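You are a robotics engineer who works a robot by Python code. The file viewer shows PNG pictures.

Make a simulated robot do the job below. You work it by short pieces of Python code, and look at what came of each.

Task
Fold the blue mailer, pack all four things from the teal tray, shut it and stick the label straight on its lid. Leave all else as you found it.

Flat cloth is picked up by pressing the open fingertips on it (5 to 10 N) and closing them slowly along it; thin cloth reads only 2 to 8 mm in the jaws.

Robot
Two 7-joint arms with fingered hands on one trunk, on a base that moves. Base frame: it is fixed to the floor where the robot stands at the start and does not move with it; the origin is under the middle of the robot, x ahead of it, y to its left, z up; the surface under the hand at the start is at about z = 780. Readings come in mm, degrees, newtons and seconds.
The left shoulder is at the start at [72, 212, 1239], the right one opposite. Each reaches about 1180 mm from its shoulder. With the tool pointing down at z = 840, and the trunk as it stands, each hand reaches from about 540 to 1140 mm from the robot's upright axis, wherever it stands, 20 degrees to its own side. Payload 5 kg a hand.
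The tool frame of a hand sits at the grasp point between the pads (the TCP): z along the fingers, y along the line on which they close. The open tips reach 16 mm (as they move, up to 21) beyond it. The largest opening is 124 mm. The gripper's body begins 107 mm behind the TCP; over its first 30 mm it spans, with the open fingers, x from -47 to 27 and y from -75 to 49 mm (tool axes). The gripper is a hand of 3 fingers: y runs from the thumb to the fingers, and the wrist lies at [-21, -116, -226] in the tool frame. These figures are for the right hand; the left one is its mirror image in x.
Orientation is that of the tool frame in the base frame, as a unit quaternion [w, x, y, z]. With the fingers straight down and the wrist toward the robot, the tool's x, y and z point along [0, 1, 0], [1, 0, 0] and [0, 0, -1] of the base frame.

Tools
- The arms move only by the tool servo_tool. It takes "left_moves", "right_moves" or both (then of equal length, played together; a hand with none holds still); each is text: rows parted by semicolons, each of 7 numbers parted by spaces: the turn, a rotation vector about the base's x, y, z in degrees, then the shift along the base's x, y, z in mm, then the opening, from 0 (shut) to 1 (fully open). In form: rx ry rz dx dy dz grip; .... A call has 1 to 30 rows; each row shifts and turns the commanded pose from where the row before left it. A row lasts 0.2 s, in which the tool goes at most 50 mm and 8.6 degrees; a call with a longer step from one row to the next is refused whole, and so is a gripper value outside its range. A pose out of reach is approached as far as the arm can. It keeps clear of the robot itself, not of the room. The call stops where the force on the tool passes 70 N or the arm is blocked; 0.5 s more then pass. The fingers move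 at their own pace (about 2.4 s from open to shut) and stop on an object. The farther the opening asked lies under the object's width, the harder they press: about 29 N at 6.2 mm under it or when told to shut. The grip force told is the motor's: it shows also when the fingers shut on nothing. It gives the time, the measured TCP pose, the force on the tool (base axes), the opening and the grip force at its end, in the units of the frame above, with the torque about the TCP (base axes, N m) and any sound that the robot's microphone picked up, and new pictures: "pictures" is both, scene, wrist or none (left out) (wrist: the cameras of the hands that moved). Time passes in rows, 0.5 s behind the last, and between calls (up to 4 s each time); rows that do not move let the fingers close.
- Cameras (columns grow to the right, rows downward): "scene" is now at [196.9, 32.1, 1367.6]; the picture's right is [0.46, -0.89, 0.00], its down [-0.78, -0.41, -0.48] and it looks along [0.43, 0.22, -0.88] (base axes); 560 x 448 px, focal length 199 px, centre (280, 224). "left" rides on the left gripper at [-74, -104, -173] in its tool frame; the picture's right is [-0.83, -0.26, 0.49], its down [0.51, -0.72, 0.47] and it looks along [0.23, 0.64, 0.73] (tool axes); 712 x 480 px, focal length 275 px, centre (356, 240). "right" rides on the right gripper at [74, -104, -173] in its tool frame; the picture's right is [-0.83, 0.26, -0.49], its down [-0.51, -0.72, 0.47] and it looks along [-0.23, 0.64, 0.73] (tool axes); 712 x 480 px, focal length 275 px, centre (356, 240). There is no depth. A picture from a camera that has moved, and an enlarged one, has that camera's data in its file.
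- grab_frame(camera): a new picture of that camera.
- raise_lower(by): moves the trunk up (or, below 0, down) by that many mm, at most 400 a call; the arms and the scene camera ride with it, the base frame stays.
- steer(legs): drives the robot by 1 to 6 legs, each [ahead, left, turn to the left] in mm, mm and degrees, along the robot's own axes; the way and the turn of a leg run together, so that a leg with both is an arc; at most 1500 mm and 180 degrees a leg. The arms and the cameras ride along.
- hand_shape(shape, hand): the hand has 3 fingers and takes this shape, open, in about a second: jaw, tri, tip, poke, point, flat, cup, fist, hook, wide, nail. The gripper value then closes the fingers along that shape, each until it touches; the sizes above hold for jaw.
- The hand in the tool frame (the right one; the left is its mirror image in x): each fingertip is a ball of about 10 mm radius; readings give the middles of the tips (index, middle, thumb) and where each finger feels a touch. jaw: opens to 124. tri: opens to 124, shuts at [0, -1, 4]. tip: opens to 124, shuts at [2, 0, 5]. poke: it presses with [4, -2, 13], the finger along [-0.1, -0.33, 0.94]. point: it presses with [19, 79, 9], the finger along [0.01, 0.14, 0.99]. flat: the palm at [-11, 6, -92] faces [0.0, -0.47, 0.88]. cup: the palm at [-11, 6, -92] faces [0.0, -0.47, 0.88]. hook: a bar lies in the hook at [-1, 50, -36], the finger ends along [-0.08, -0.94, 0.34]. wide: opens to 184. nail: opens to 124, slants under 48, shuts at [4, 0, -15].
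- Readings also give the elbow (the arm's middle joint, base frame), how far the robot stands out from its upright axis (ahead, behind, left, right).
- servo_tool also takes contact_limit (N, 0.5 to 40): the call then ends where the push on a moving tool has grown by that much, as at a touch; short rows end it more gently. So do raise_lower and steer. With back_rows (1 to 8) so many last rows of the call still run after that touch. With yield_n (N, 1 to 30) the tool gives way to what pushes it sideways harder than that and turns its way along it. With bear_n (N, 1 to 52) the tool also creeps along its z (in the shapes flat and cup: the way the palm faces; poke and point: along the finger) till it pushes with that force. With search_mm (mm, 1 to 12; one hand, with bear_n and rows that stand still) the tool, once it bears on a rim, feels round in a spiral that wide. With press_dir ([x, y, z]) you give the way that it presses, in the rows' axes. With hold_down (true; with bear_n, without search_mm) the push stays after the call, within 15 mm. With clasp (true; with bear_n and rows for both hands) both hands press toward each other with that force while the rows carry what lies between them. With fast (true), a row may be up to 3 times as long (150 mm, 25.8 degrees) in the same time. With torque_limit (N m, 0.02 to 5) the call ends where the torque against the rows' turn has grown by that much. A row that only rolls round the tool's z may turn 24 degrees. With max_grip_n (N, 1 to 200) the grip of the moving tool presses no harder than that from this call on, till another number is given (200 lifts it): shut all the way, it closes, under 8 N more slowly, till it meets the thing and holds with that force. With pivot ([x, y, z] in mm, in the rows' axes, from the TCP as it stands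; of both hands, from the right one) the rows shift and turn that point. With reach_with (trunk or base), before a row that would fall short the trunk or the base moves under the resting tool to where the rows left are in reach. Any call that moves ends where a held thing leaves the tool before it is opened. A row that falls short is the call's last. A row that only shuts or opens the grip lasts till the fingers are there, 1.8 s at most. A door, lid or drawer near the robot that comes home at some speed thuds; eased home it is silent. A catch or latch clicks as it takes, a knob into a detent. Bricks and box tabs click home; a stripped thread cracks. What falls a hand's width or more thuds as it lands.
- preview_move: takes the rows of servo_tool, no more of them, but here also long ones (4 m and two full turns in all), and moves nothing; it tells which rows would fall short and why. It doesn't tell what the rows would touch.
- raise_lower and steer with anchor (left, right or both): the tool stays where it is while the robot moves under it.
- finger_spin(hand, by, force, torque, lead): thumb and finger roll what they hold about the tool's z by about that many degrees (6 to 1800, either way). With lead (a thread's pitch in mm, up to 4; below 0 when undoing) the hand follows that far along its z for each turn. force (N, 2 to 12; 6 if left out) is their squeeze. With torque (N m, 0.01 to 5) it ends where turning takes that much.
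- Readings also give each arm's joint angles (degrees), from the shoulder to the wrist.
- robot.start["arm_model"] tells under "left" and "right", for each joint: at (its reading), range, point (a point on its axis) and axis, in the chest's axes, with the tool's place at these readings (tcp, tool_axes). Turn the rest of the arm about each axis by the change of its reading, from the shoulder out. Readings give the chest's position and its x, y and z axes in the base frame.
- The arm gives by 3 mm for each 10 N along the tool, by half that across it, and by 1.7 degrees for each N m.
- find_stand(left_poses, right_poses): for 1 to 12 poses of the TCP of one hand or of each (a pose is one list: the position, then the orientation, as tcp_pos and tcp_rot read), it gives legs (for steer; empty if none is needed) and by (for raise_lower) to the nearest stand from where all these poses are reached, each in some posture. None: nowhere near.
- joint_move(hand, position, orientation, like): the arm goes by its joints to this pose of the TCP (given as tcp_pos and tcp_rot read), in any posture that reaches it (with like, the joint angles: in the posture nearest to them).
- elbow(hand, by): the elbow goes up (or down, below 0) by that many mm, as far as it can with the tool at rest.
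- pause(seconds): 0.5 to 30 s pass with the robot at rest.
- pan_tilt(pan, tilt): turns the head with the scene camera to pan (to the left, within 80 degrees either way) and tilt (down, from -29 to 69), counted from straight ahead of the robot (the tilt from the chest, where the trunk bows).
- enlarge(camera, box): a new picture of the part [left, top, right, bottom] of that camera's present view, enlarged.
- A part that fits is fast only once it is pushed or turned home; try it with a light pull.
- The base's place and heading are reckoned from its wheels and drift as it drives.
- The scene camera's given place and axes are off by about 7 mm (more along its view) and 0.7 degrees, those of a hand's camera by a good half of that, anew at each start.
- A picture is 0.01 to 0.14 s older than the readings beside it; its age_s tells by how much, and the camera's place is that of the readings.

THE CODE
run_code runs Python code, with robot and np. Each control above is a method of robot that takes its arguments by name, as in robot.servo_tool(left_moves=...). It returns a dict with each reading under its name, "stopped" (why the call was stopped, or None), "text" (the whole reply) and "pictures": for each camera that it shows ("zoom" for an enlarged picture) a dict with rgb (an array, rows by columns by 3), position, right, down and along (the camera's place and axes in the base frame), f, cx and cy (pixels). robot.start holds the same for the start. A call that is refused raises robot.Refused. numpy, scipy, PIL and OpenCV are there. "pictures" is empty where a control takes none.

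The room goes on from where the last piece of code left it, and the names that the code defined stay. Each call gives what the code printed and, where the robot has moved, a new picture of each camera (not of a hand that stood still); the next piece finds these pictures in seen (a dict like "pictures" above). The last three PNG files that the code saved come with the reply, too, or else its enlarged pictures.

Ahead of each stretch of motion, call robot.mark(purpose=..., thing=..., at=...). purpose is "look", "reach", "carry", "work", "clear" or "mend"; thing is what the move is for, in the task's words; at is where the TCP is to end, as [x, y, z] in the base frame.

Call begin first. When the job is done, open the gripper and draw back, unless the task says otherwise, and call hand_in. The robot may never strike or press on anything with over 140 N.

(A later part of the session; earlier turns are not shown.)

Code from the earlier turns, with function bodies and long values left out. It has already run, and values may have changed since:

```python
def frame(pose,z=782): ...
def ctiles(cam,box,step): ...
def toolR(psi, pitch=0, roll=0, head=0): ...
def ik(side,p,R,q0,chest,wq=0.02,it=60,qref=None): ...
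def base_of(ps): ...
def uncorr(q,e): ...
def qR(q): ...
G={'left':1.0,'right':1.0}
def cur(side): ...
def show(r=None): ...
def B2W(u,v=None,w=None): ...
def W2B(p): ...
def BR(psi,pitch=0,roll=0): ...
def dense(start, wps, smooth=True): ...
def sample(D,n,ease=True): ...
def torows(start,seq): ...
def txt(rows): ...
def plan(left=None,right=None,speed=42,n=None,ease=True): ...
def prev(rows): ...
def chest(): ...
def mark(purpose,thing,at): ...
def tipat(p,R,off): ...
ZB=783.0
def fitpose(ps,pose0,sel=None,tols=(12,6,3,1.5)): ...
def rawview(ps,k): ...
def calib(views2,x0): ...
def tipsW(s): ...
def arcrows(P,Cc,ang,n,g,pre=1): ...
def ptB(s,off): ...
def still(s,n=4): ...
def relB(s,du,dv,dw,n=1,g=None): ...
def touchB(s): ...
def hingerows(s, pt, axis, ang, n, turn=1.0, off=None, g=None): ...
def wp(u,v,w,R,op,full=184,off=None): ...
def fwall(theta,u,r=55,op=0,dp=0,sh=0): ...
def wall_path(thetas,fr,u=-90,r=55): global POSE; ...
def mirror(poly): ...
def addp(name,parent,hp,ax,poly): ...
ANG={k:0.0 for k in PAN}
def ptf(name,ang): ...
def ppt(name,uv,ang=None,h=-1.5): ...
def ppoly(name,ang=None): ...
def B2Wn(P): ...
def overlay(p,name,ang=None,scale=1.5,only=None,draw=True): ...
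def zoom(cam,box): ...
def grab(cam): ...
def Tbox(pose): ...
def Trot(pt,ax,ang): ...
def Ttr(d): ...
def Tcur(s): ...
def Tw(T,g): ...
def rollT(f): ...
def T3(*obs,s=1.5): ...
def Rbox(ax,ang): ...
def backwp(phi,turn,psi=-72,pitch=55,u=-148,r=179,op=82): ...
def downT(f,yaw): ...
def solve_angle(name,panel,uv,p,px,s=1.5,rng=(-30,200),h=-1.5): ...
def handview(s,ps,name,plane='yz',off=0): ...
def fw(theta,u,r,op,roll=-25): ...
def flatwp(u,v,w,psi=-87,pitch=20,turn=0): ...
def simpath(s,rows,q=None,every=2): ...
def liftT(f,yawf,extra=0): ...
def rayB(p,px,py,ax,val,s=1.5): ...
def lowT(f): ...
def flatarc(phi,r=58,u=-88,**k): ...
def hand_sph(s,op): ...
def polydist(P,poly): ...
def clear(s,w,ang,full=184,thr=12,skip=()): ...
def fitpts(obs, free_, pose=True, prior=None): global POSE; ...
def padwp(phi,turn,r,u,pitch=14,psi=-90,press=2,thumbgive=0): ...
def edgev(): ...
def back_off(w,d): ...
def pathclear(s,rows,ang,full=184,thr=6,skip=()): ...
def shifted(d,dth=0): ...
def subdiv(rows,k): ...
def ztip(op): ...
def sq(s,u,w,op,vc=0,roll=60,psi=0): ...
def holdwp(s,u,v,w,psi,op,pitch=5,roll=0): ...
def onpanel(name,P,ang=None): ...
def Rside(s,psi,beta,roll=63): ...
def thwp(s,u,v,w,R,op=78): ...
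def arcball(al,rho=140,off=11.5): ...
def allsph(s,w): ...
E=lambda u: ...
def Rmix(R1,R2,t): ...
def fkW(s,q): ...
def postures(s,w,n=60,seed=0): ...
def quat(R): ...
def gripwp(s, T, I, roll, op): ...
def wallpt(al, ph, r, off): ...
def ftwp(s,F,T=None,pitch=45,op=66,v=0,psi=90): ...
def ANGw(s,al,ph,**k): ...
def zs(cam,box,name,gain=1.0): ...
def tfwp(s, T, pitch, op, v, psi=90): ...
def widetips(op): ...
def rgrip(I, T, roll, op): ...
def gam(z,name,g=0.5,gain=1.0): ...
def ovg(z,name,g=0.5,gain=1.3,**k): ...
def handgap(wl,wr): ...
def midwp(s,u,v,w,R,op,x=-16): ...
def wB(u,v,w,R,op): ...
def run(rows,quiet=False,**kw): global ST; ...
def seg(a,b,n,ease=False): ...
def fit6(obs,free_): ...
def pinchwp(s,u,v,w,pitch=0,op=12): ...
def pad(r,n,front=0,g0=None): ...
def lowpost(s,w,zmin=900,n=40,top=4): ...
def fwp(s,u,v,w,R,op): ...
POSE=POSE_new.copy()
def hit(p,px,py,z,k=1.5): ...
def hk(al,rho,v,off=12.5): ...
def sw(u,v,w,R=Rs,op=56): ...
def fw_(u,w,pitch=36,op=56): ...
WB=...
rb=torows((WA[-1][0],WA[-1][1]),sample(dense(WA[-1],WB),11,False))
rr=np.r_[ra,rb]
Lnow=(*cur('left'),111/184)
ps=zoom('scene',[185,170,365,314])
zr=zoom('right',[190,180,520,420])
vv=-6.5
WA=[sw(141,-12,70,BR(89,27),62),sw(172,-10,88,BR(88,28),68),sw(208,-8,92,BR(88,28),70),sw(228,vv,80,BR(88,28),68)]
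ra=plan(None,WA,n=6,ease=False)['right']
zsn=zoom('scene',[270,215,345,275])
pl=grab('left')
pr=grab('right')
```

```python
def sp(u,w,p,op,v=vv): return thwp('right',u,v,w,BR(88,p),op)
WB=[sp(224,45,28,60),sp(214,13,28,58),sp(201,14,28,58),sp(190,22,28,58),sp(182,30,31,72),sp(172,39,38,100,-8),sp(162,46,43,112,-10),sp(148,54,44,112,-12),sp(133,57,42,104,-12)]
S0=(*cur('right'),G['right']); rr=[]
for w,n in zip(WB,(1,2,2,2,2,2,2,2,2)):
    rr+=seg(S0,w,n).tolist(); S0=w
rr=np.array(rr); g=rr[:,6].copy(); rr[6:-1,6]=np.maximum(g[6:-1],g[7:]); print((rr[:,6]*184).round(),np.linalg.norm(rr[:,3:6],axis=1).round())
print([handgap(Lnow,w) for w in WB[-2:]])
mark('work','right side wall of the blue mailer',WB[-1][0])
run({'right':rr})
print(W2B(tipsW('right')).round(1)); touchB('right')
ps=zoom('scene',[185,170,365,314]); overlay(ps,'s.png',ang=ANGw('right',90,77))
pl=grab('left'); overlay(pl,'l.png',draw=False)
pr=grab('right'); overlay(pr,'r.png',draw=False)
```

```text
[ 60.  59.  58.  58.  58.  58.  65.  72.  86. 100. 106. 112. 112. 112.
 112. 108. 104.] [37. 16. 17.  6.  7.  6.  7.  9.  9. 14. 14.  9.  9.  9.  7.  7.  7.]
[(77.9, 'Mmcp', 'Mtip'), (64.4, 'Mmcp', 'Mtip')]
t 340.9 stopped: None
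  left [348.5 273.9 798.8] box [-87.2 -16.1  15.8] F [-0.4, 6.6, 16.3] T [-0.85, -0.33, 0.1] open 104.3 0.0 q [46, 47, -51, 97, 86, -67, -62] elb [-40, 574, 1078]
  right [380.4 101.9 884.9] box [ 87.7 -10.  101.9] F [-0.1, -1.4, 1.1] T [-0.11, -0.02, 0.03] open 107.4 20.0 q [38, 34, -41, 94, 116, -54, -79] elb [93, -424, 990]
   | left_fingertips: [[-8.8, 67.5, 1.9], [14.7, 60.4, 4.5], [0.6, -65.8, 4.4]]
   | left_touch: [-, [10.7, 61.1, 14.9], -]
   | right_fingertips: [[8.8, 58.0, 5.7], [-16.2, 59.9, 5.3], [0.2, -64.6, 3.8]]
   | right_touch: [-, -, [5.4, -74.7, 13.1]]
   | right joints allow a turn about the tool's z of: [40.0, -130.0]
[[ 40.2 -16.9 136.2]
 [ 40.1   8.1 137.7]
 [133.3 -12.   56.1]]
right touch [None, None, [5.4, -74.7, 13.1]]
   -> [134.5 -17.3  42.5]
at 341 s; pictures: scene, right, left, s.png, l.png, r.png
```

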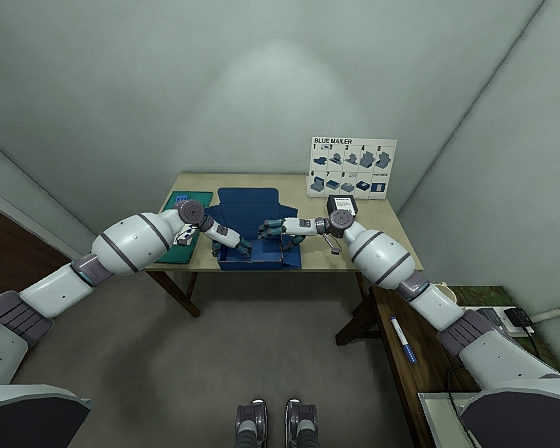

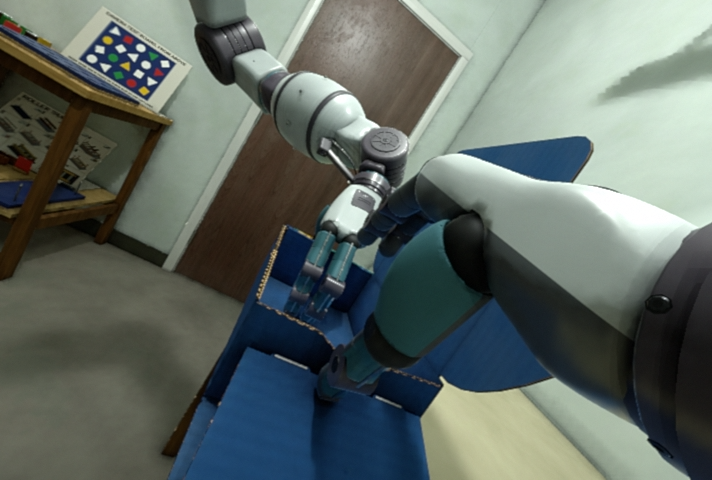

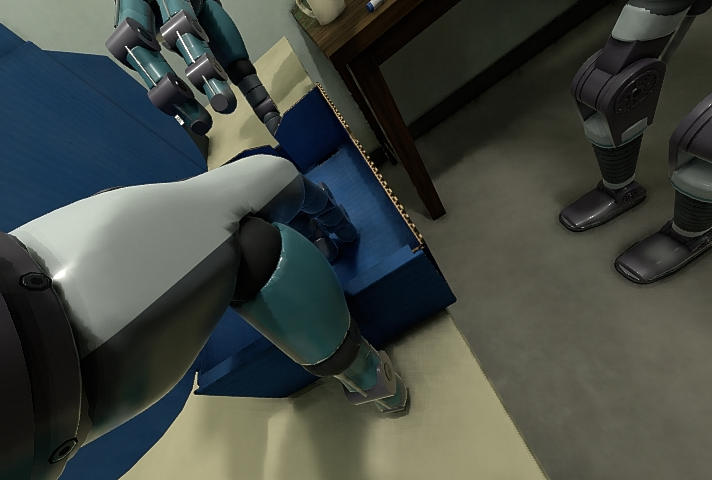

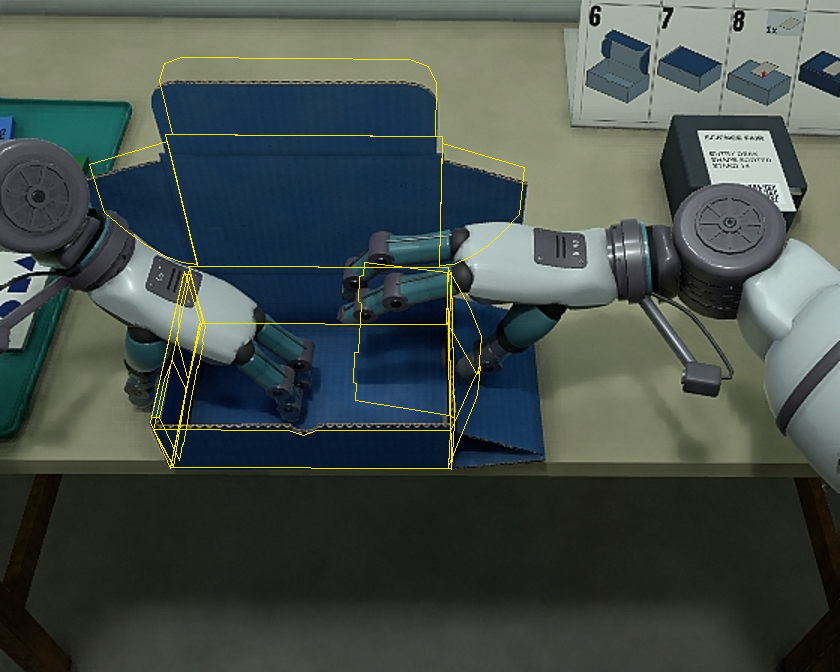

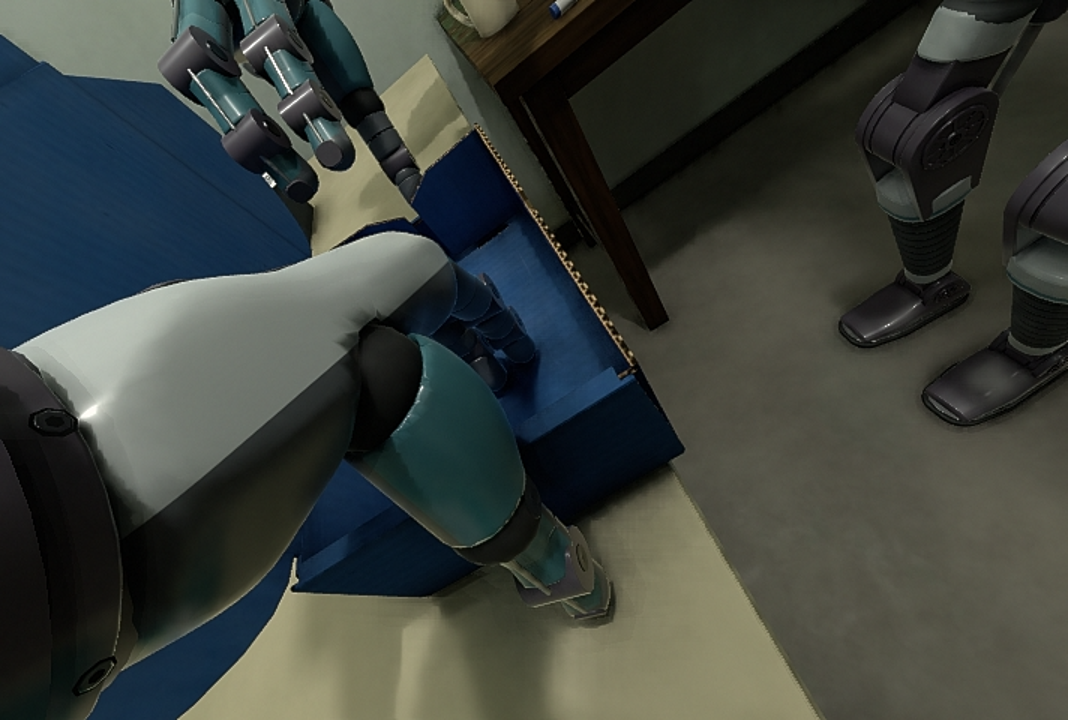

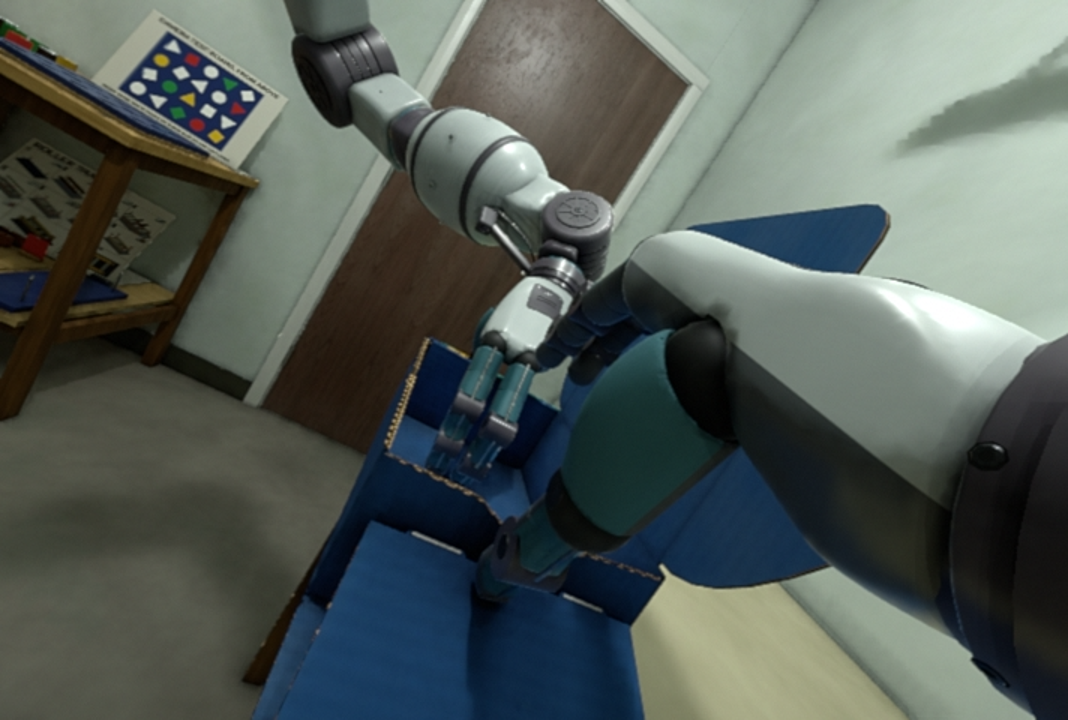

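```python
WB=[sp(139,66,41,104,-12),sp(146,77,40,104,-12),sp(150,86,39,104,-12)]
rr=plan(None,WB,n=4,ease=False)['right']; rr[:,6]=110/184
mark('mend','right side wall of the blue mailer',WB[-1][0])
run({'right':rr})
print(W2B(tipsW('right')).round(1)); touchB('right')
zsn=zoom('scene',[270,215,345,275]); ovg(zsn,'s.png',0.8,1.1,draw=False)
pl=grab('left'); overlay(pl,'l.png',draw=False)
pr=grab('right'); overlay(pr,'r.png',draw=False)
```

```text
t 342.3 stopped: None
  left [348.1 271.  799.2] box [-84.4 -16.9  16.2] F [0.7, -0.7, 14.1] T [-1.02, -0.28, 0.0] open 113.6 0.0 q [46, 47, -51, 97, 86, -67, -63] elb [-41, 573, 1078]
  right [381.7  85.1 910.7] box [104.5 -11.2 127.7] F [0.4, 0.0, 0.0] T [0.01, -0.01, 0.03] open 111.0 0.1 q [40, 37, -42, 97, 115, -53, -76] elb [99, -445, 1010]
   | left_fingertips: [[-9.3, 63.7, 4.7], [15.7, 69.7, 3.8], [0.6, -65.8, 4.4]]
   | left_touch: [-, [12.2, 71.9, 14.6], -]
   | right_fingertips: [[8.5, 65.0, 4.9], [-16.3, 63.9, 4.0], [0.3, -66.1, 3.2]]
   | right joints allow a turn about the tool's z of: [30.0, -130.0]
[[ 51.1 -17.7 165.5]
 [ 53.5   7.  165.6]
 [153.2 -13.2  82.9]]
right touch None
at 342 s; pictures: scene, right, left, s.png, l.png, r.png
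```

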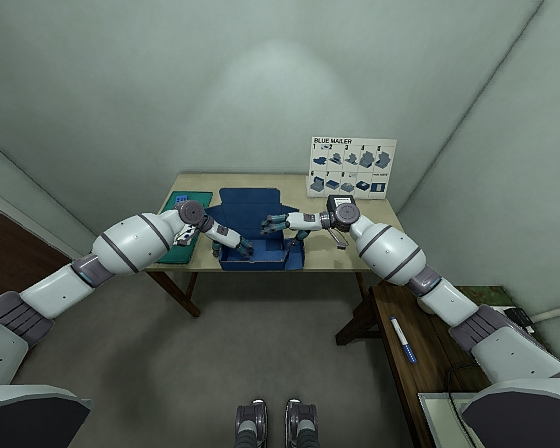

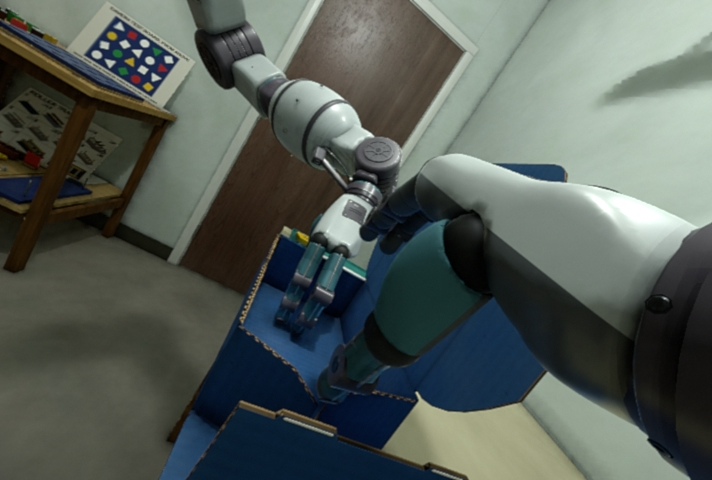

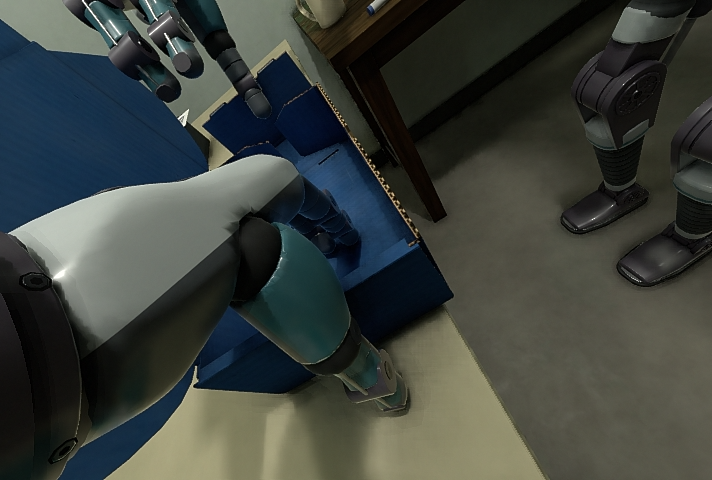

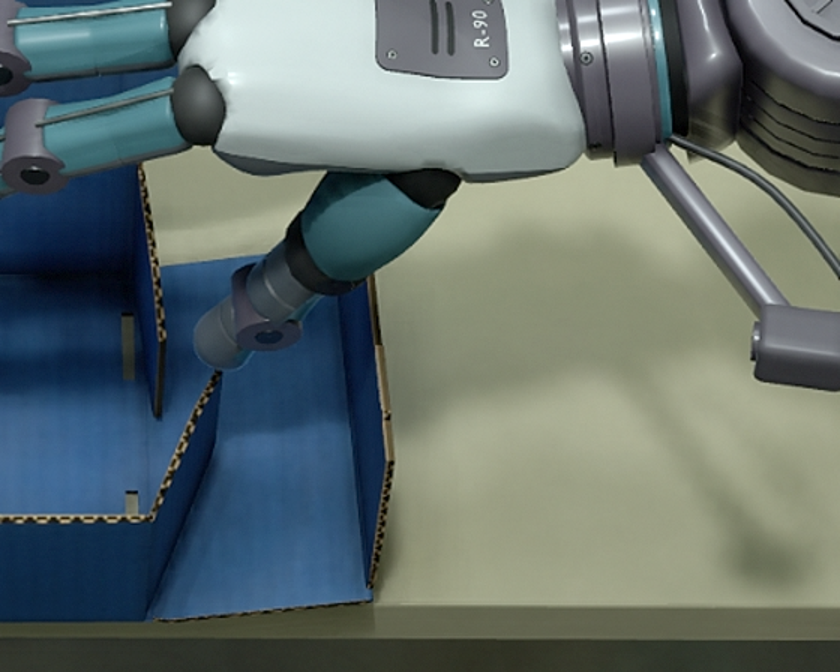

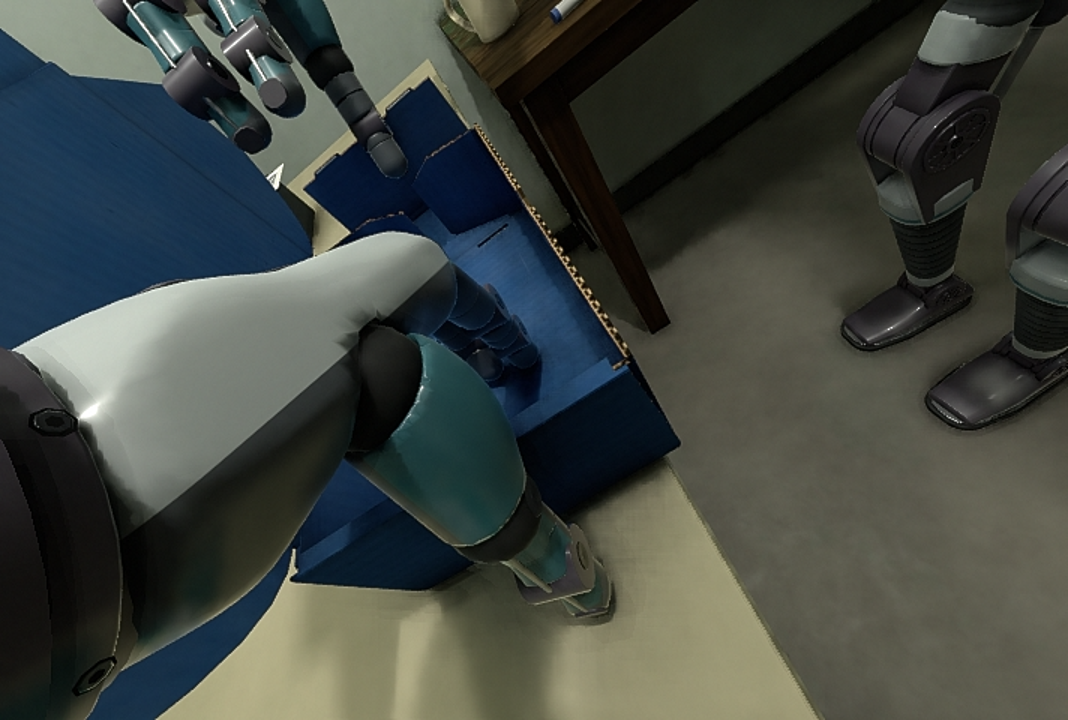

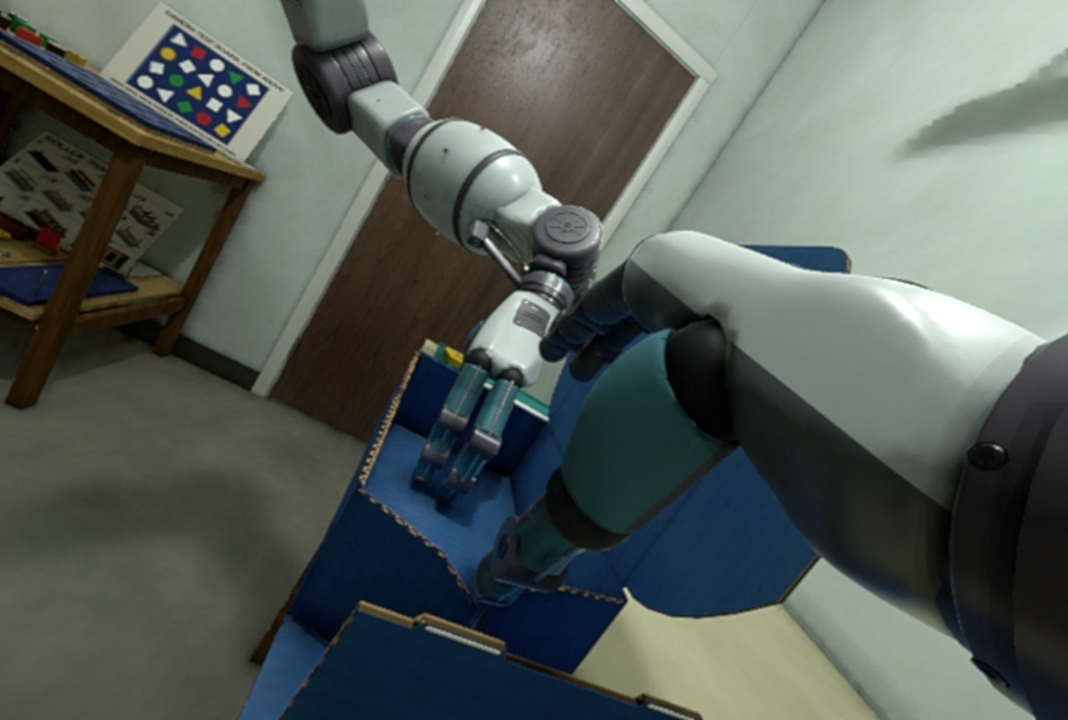

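```python
ps=zoom('scene',[185,170,365,314])
C,eu,ev=frame(POSE,ZB); POSE[:2]=(C+7*eu)[:2]
ANG.update(oR=11,sR=37,iR=37,B=90,F=88,eBR=84,eFR=68)
obs=[(zsn,389,590,'iR',(205,-73.3)),(zsn,373,600,'oR',(198.5,-77.3)),(zsn,152,620,'base',(120.3,-77.3)),(zsn,153,518,'F',(117.3,-153.8)),(zsn,218,372,'eFR',(189,-136)),(zsn,161,340,'eBR',(189,136)),(zsn,128,317,'base',(113.8,56)),(zsn,392,462,'iR',(280.5,-70.4)),(zsn,133,273,'base',(116,74.8)),
(pl,679,444,'oL',(-120.3,-77.3)),(pl,294,579,'oL',(-198.5,77.3)),(pl,303,187,'iR',(280.5,70.4)),(pl,428,78,'iR',(280.5,-70.4)),(pl,414,186,'eFR',(189,-136)),(pl,476,127,'F',(117.3,-153.8)),(pl,49,62,'lid',(109.5,303)),(pr,360,602,'iR',(280.5,-70.4)),(pr,361,488,'F',(117.3,-153.8)),(pr,626,597,'B',(117.3,154))][1:]
fitpts(obs,['F','B','oR','iR','eFR','eBR']); ph=ANG['sR']+ANG['iR']; ANG.update(sR=ph/2,iR=ph/2)
overlay(ps,'s.png'); print(W2B(tipsW('right')).round(1),ppt('eFR',(189,-110)),ppt('eBR',(189,110)),ppt('iR',(283,0)),ppt('oR',(198.5,0)))
print(W2B(tipsW('left')).round(1))
```

```text
pose [378.3 183.6   8.7] {'F': 87.8, 'B': 90.7, 'oR': 12.3, 'iR': 44.3, 'eFR': 68.4, 'eBR': 84.2} res [2.2 0.9 1.8 0.7 0.2 1.  0.9 1.6 2.3 3.4 1.3 2.9 1.8 4.  3.9 3.1 4.6 3.6]
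[[ 44.5 -17.9 165.5]
 [ 47.    6.8 165.6]
 [146.6 -13.8  82.9]] [143.6578366  -10.93782393  34.6888158 ] [124.57486289   4.58809505  31.37946257] [195.77966974   0.          98.19628906] [196.70465113   0.          15.16041073]
[[ -27.8  -28.9   10.6]
 [ -20.6   -4.2   11.5]
 [-156.7  -12.8   12.7]]
at 342 s; pictures: s.png
```

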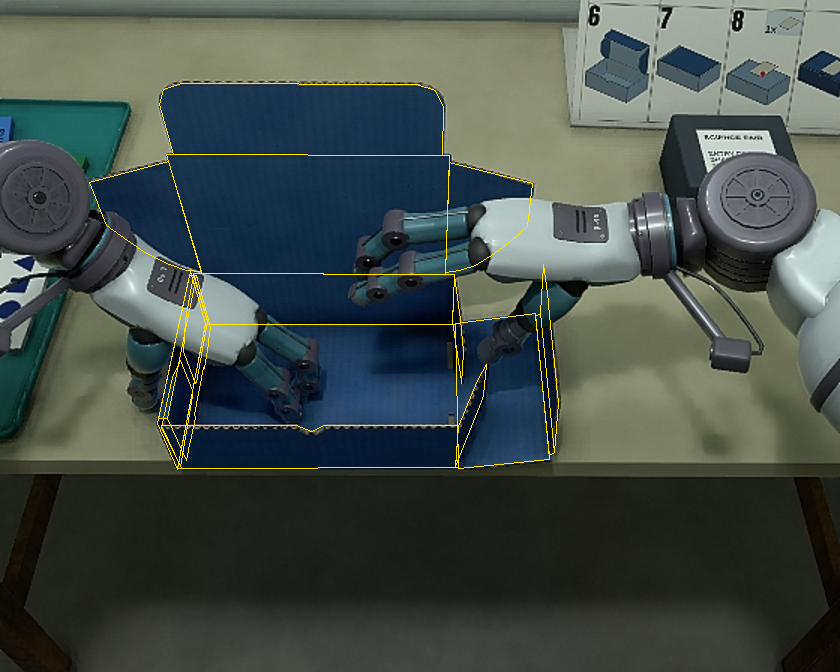

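```python
vv=-6
WB=[sp(160,116,34,92,-12),sp(222,122,24,72,-9),sp(259,88,16,70,vv),sp(257,14,15,70,vv)]
r1=plan(None,WB,speed=30)['right']; r1[:3,6]=np.array([90,80,70])/184; r1[3:,6]=70/184
w5=sp(223,13,15,70,vv); r2=seg(WB[-1],w5,3)
pathclear('right',r1,ANG,thr=3); print(allsph('right',w5))
mark('mend','right ears of the blue mailer',w5[0])
run({'right':np.r_[r1,r2]})
print(W2B(tipsW('right')).round(1)); touchB('right')
zsn=zoom('scene',[270,215,345,275]); ovg(zsn,'s.png',0.8,1.1,draw=False)
pl=grab('left'); overlay(pl,'l.png',draw=False)
pr=grab('right'); overlay(pr,'r.png',draw=False)
```

```text
{'Ttip': [223.0, -6.0, 13.0], 'Tip': [237.0, -6.0, 28.0], 'Tmcp': [249.0, -7.0, 72.0], 'Tbase': [247.0, -7.0, 104.0], 'Itip': [135.0, -12.0, 35.0], 'Idip': [126.0, -12.0, 51.0], 'Ipip': [130.0, -12.0, 85.0], 'Imcp': [164.0, -15.0, 132.0], 'Mtip': [136.0, 13.0, 35.0], 'Mdip': [125.0, 13.0, 51.0], 'Mpip': [127.0, 13.0, 86.0], 'Mmcp': [165.0, 15.0, 132.0], 'palm': [200.0, -0.0, 135.0], 'palm2': [260.0, 3.0, 152.0], 'cuff': [291.0, 13.0, 171.0], 'wrist': [351.0, 11.0, 217.0], 'brk': [304.0, -54.0, 169.0], 'cam': [323.0, -84.0, 169.0]}
t 346.2 stopped: None
  left [348.1 270.6 799.8] box [-90.6 -16.6  16.8] F [0.7, -1.0, 16.3] T [-1.07, -0.31, 0.02] open 110.0 0.0 q [46, 47, -51, 97, 86, -67, -63] elb [-40, 573, 1075]
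  right [401.3   6.6 812.2] box [178.5  -4.1  29.2] F [0.1, -0.6, 0.0] T [0.07, 0.04, 0.0] open 69.8 0.0 q [46, 42, -52, 94, 97, -56, -65] elb [127, -467, 1051]
   | left_fingertips: [[-9.3, 63.7, 4.7], [16.0, 63.3, 5.2], [-0.3, -66.4, 2.9]]
   | left_touch: [-, [10.8, 65.7, 16.1], -]
   | right_fingertips: [[8.2, 44.2, 4.7], [-16.1, 45.3, 5.2], [-0.1, -46.1, 3.8]]
   | right_touch: [-, [-16.2, 72.3, -15.1], -]
   | right joints allow a turn about the tool's z of: [160.0, -140.0]
[[134.3 -10.9  36. ]
 [133.9  13.4  35.8]
 [222.   -5.4  13.7]]
right touch [None, [-16.2, 72.3, -15.1], None]
   -> [113.   14.2  62.3]
at 346 s; pictures: scene, right, left, s.png, l.png, r.png
```

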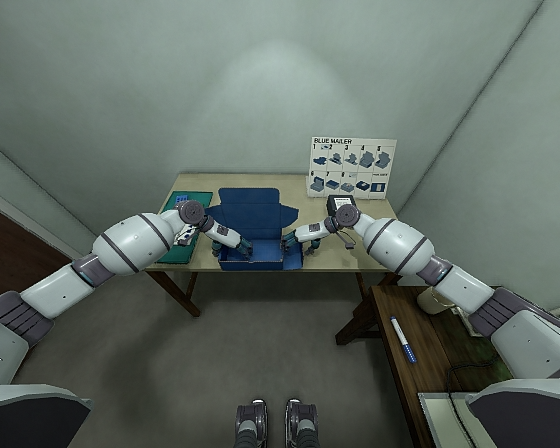

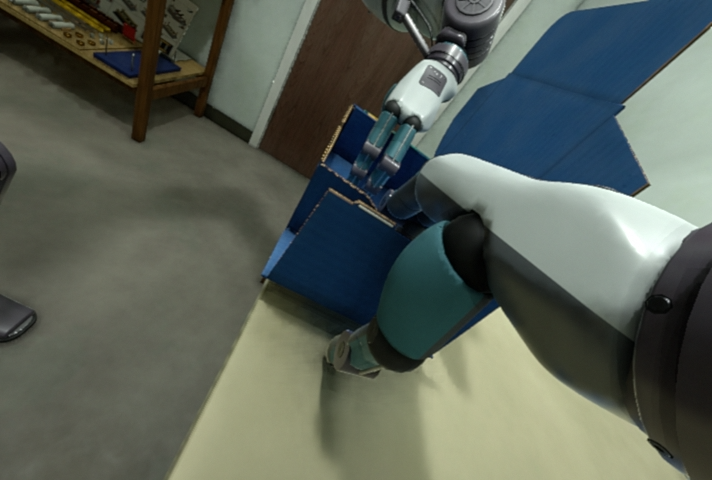

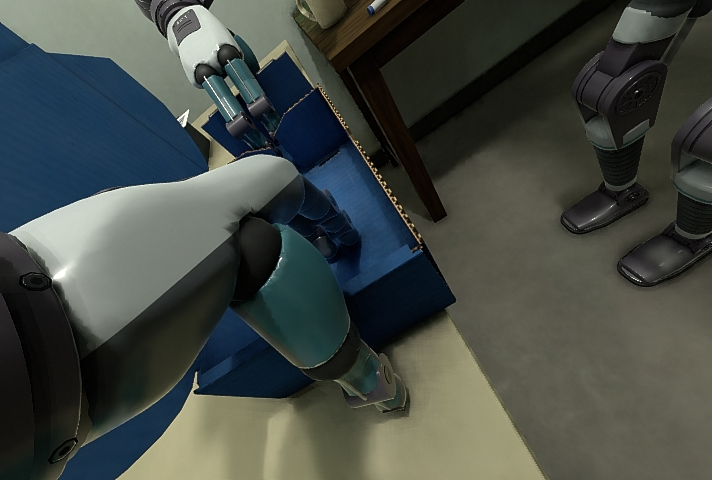

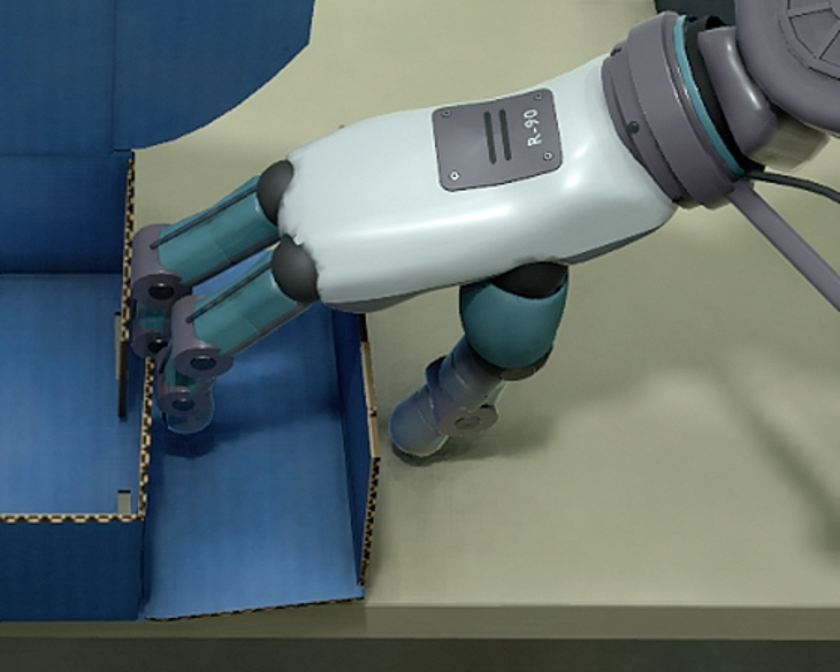

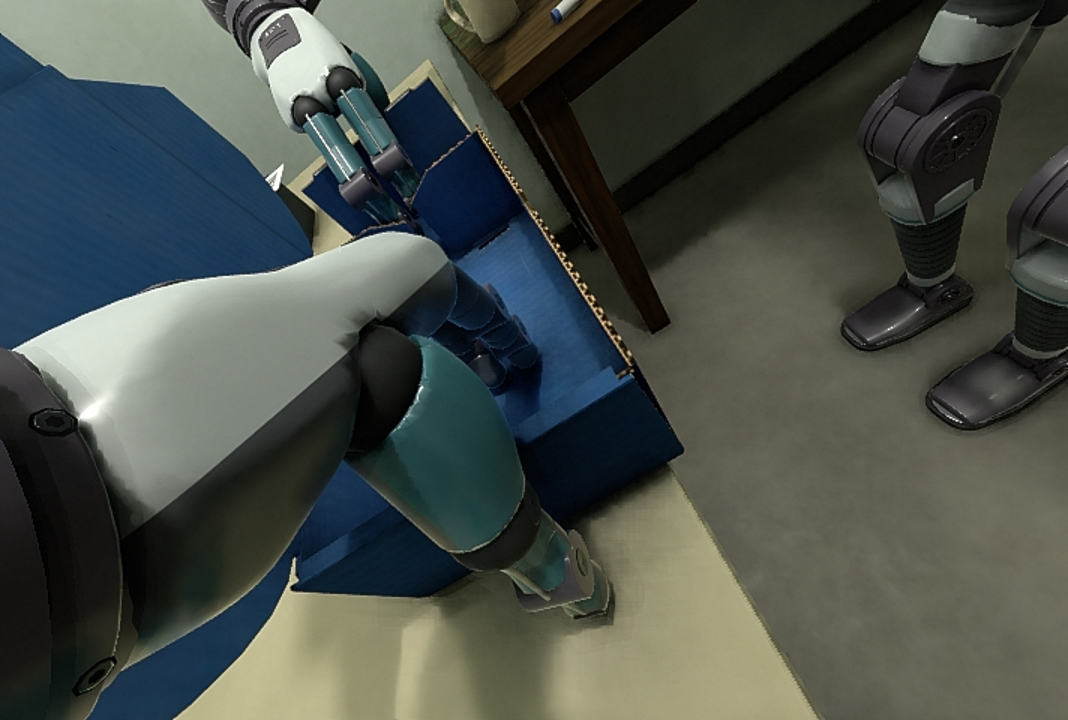

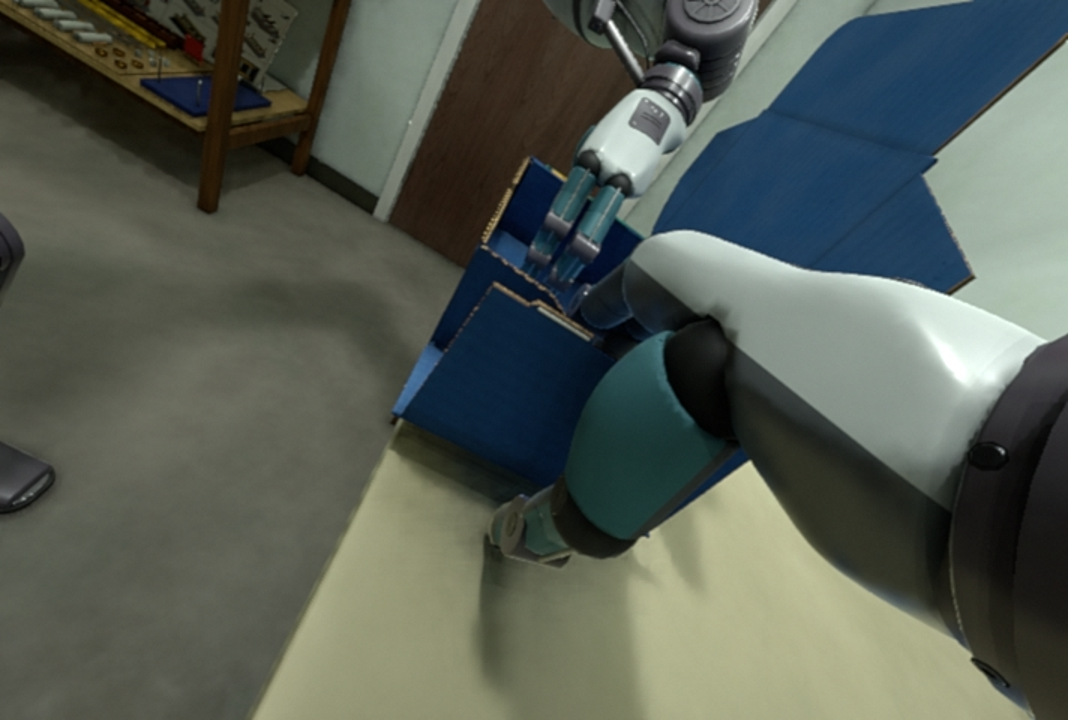

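```python
w6=sp(203,11,17,70,vv); rr=seg((*cur('right'),G['right']),w6,4)
mark('work','right side wall of the blue mailer',w6[0])
run({'right':rr},contact_limit=3)
print(W2B(tipsW('right')).round(1)); touchB('right')
zr=zoom('right',[240,230,440,400]); ovg(zr,'r.png',0.6,1.3,draw=False)
zsn=zoom('scene',[270,215,345,275]); ovg(zsn,'s.png',0.8,1.1,draw=False)
```

```text
t 347.4 stopped: None
  left [348.3 270.9 799.5] box [-90.8 -16.4  16.5] F [-0.4, -1.6, 16.5] T [-1.02, -0.29, 0.02] open 109.7 0.1 q [46, 47, -51, 97, 86, -67, -62] elb [-40, 573, 1075]
  right [397.4  24.1 810.6] box [160.6  -5.3  27.6] F [0.1, -1.6, -0.3] T [0.03, 0.0, -0.01] open 69.9 0.1 q [46, 41, -52, 94, 97, -55, -65] elb [130, -461, 1042]
   | left_fingertips: [[-9.3, 63.7, 4.7], [14.5, 64.8, 5.7], [-0.3, -66.4, 2.9]]
   | left_touch: [-, [11.0, 66.4, 15.9], -]
   | right_fingertips: [[8.2, 44.2, 4.7], [-16.1, 45.3, 5.2], [-0.1, -46.1, 3.8]]
   | right_touch: [[12.0, 62.4, -9.5], [-18.6, 69.8, -6.8], -]
   | right joints allow a turn about the tool's z of: [160.0, -140.0]
[[116.6 -11.9  35.8]
 [116.3  12.5  35.6]
 [203.6  -6.8  10.7]]
right touch [[12.0, 62.4, -9.5], [-18.6, 69.8, -6.8], None]
   -> [103.1 -15.2  54.6]
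   -> [96.4 15.7 54.2]
at 347 s; pictures: scene, right, r.png, s.png
```

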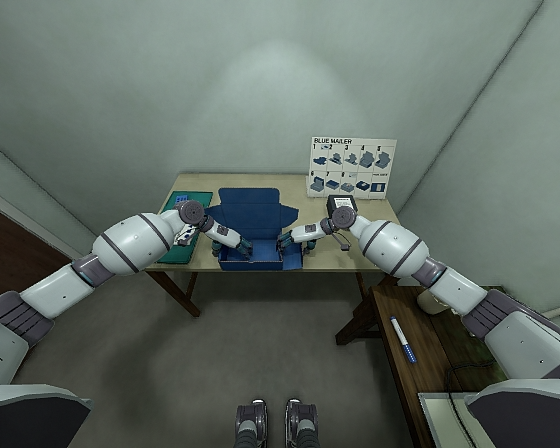

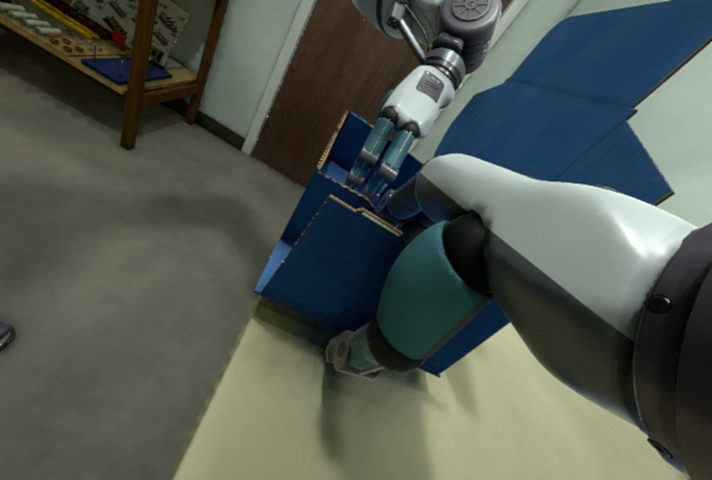

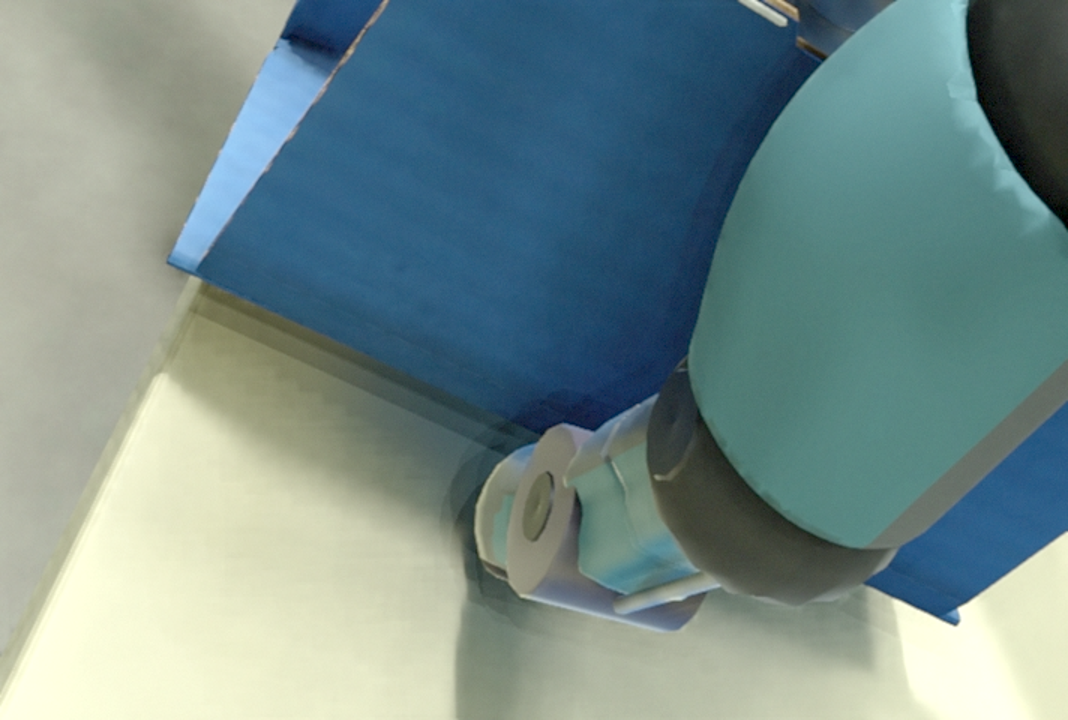

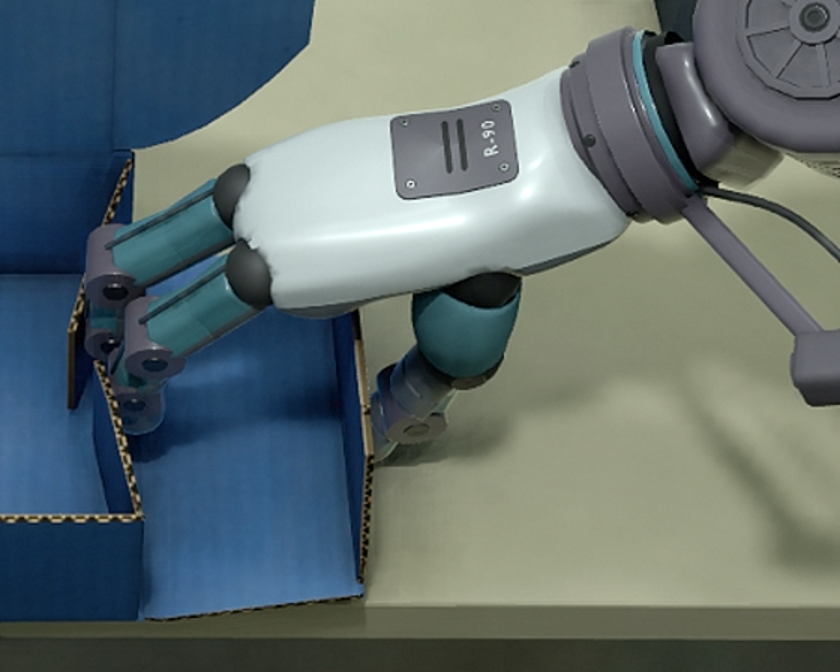

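```python
import inspect
print(POSE,ANG)
show()
```

```text
[378.26951348 183.61722319   8.73044181] {'base': 0.0, 'F': 87.84035204258095, 'B': 90.65732936255229, 'lid': 0.21753613305299901, 'tuck': 0.0, 'eBR': 84.17660473115839, 'eFR': 68.43153338676134, 'oR': 12.301075747591018, 'sR': 40.62937561646773, 'iR': 40.62937561646773, 'fR': 0.0, 'eBL': 90, 'eFL': 90, 'oL': 90, 'sL': 90, 'iL': 90, 'fL': 0}
t 347.4 stopped: None
  left [348.3 270.9 799.5] box [-90.8 -16.4  16.5] F [-0.4, -1.6, 16.5] T [-1.02, -0.29, 0.02] open 109.7 0.1 q [46, 47, -51, 97, 86, -67, -62] elb [-40, 573, 1075]
  right [397.4  24.1 810.6] box [160.6  -5.3  27.6] F [0.1, -1.6, -0.3] T [0.03, 0.0, -0.01] open 69.9 0.1 q [46, 41, -52, 94, 97, -55, -65] elb [130, -461, 1042]
   | left_fingertips: [[-9.3, 63.7, 4.7], [14.5, 64.8, 5.7], [-0.3, -66.4, 2.9]]
   | left_touch: [-, [11.0, 66.4, 15.9], -]
   | right_fingertips: [[8.2, 44.2, 4.7], [-16.1, 45.3, 5.2], [-0.1, -46.1, 3.8]]
   | right_touch: [[12.0, 62.4, -9.5], [-18.6, 69.8, -6.8], -]
   | right joints allow a turn about the tool's z of: [160.0, -140.0]
at 347 s; pictures: none, as the robot has not moved
```

```python
z1=zs('scene',[185,170,365,314],'a.png')
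z2=zs('scene',[270,215,345,275],'b.png',1.2)
p=grab('right'); gam(p,'c.png',0.7,1.1)
print(z1['rgb'].shape)
```

```text
(448, 560, 3)
at 347 s; pictures: a.png, b.png, c.png
```

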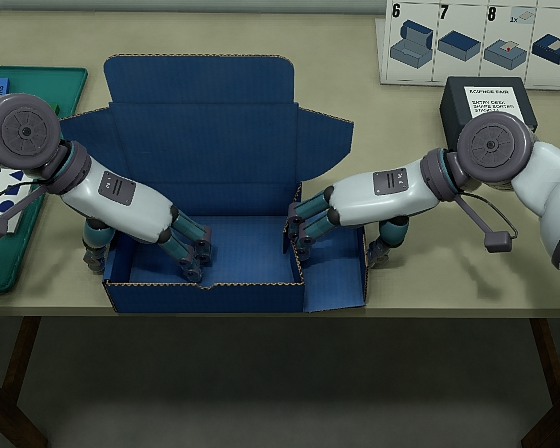

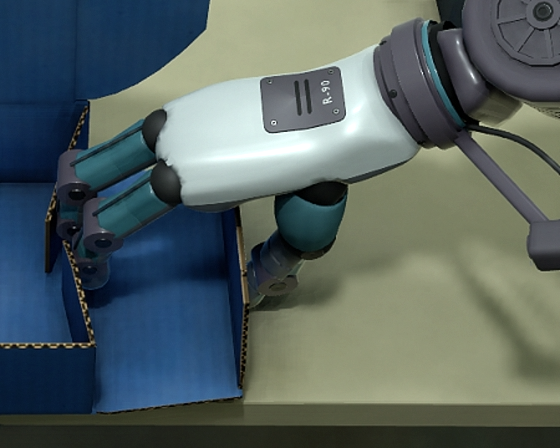

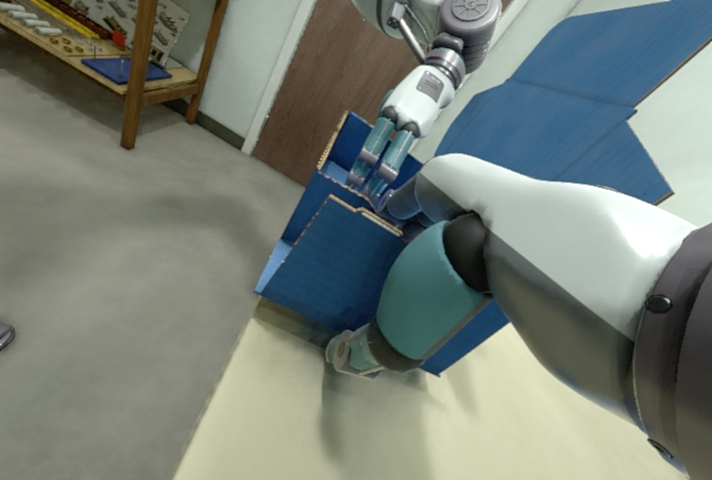

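```python
w=sp(197.5,10.2,18,68)
mark('work','right side wall of the blue mailer',w[0])
rows=plan(right=[w],n=2,ease=False); print(rows['right'].round(1))
run(rows,contact_limit=5)
touchB('right'); print(W2B(tipsW('right')).round(1))
z2=zs('scene',[270,215,345,275],'b.png',1.2)
```

```text
[[ 0.7  0.   0.1 -0.2  2.4  0.1  0.4]
 [ 0.6  0.   0.  -0.2  1.8  0.1  0.4]]
t 348.3 stopped: None
  left [348.1 271.1 799.8] box [-91.  -16.5  16.8] F [0.8, 0.6, 16.8] T [-1.05, -0.33, 0.03] open 110.2 0.0 q [46, 47, -51, 97, 86, -67, -62] elb [-38, 576, 1072]
  right [398.5  26.8 812.3] box [158.1  -3.8  29.3] F [-0.1, -1.4, 0.8] T [-0.06, 0.01, 0.0] open 69.5 0.1 q [45, 40, -51, 94, 98, -55, -66] elb [125, -457, 1037]
   | left_fingertips: [[-9.3, 63.7, 4.7], [16.3, 64.7, 5.5], [-0.3, -66.4, 2.9]]
   | left_touch: [-, [10.7, 65.1, 16.1], -]
   | right_fingertips: [[8.2, 44.2, 4.7], [-15.6, 43.1, 5.8], [-0.1, -46.1, 3.8]]
   | right_touch: [[11.7, 62.1, -10.2], [-19.0, 69.1, -5.8], [3.4, -47.6, 11.3]]
   | right joints allow a turn about the tool's z of: [180.0, -140.0]
right touch [[11.7, 62.1, -10.2], [-19.0, 69.1, -5.8], [3.4, -47.6, 11.3]]
   -> [101.7 -13.4  58.1]
   -> [94.8 17.5 56. ]
   -> [199.8  -8.7   3.9]
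[[114.3 -10.4  38.4]
 [115.9  13.4  37. ]
 [200.8  -5.3  11.5]]
at 348 s; pictures: scene, right, b.png
```

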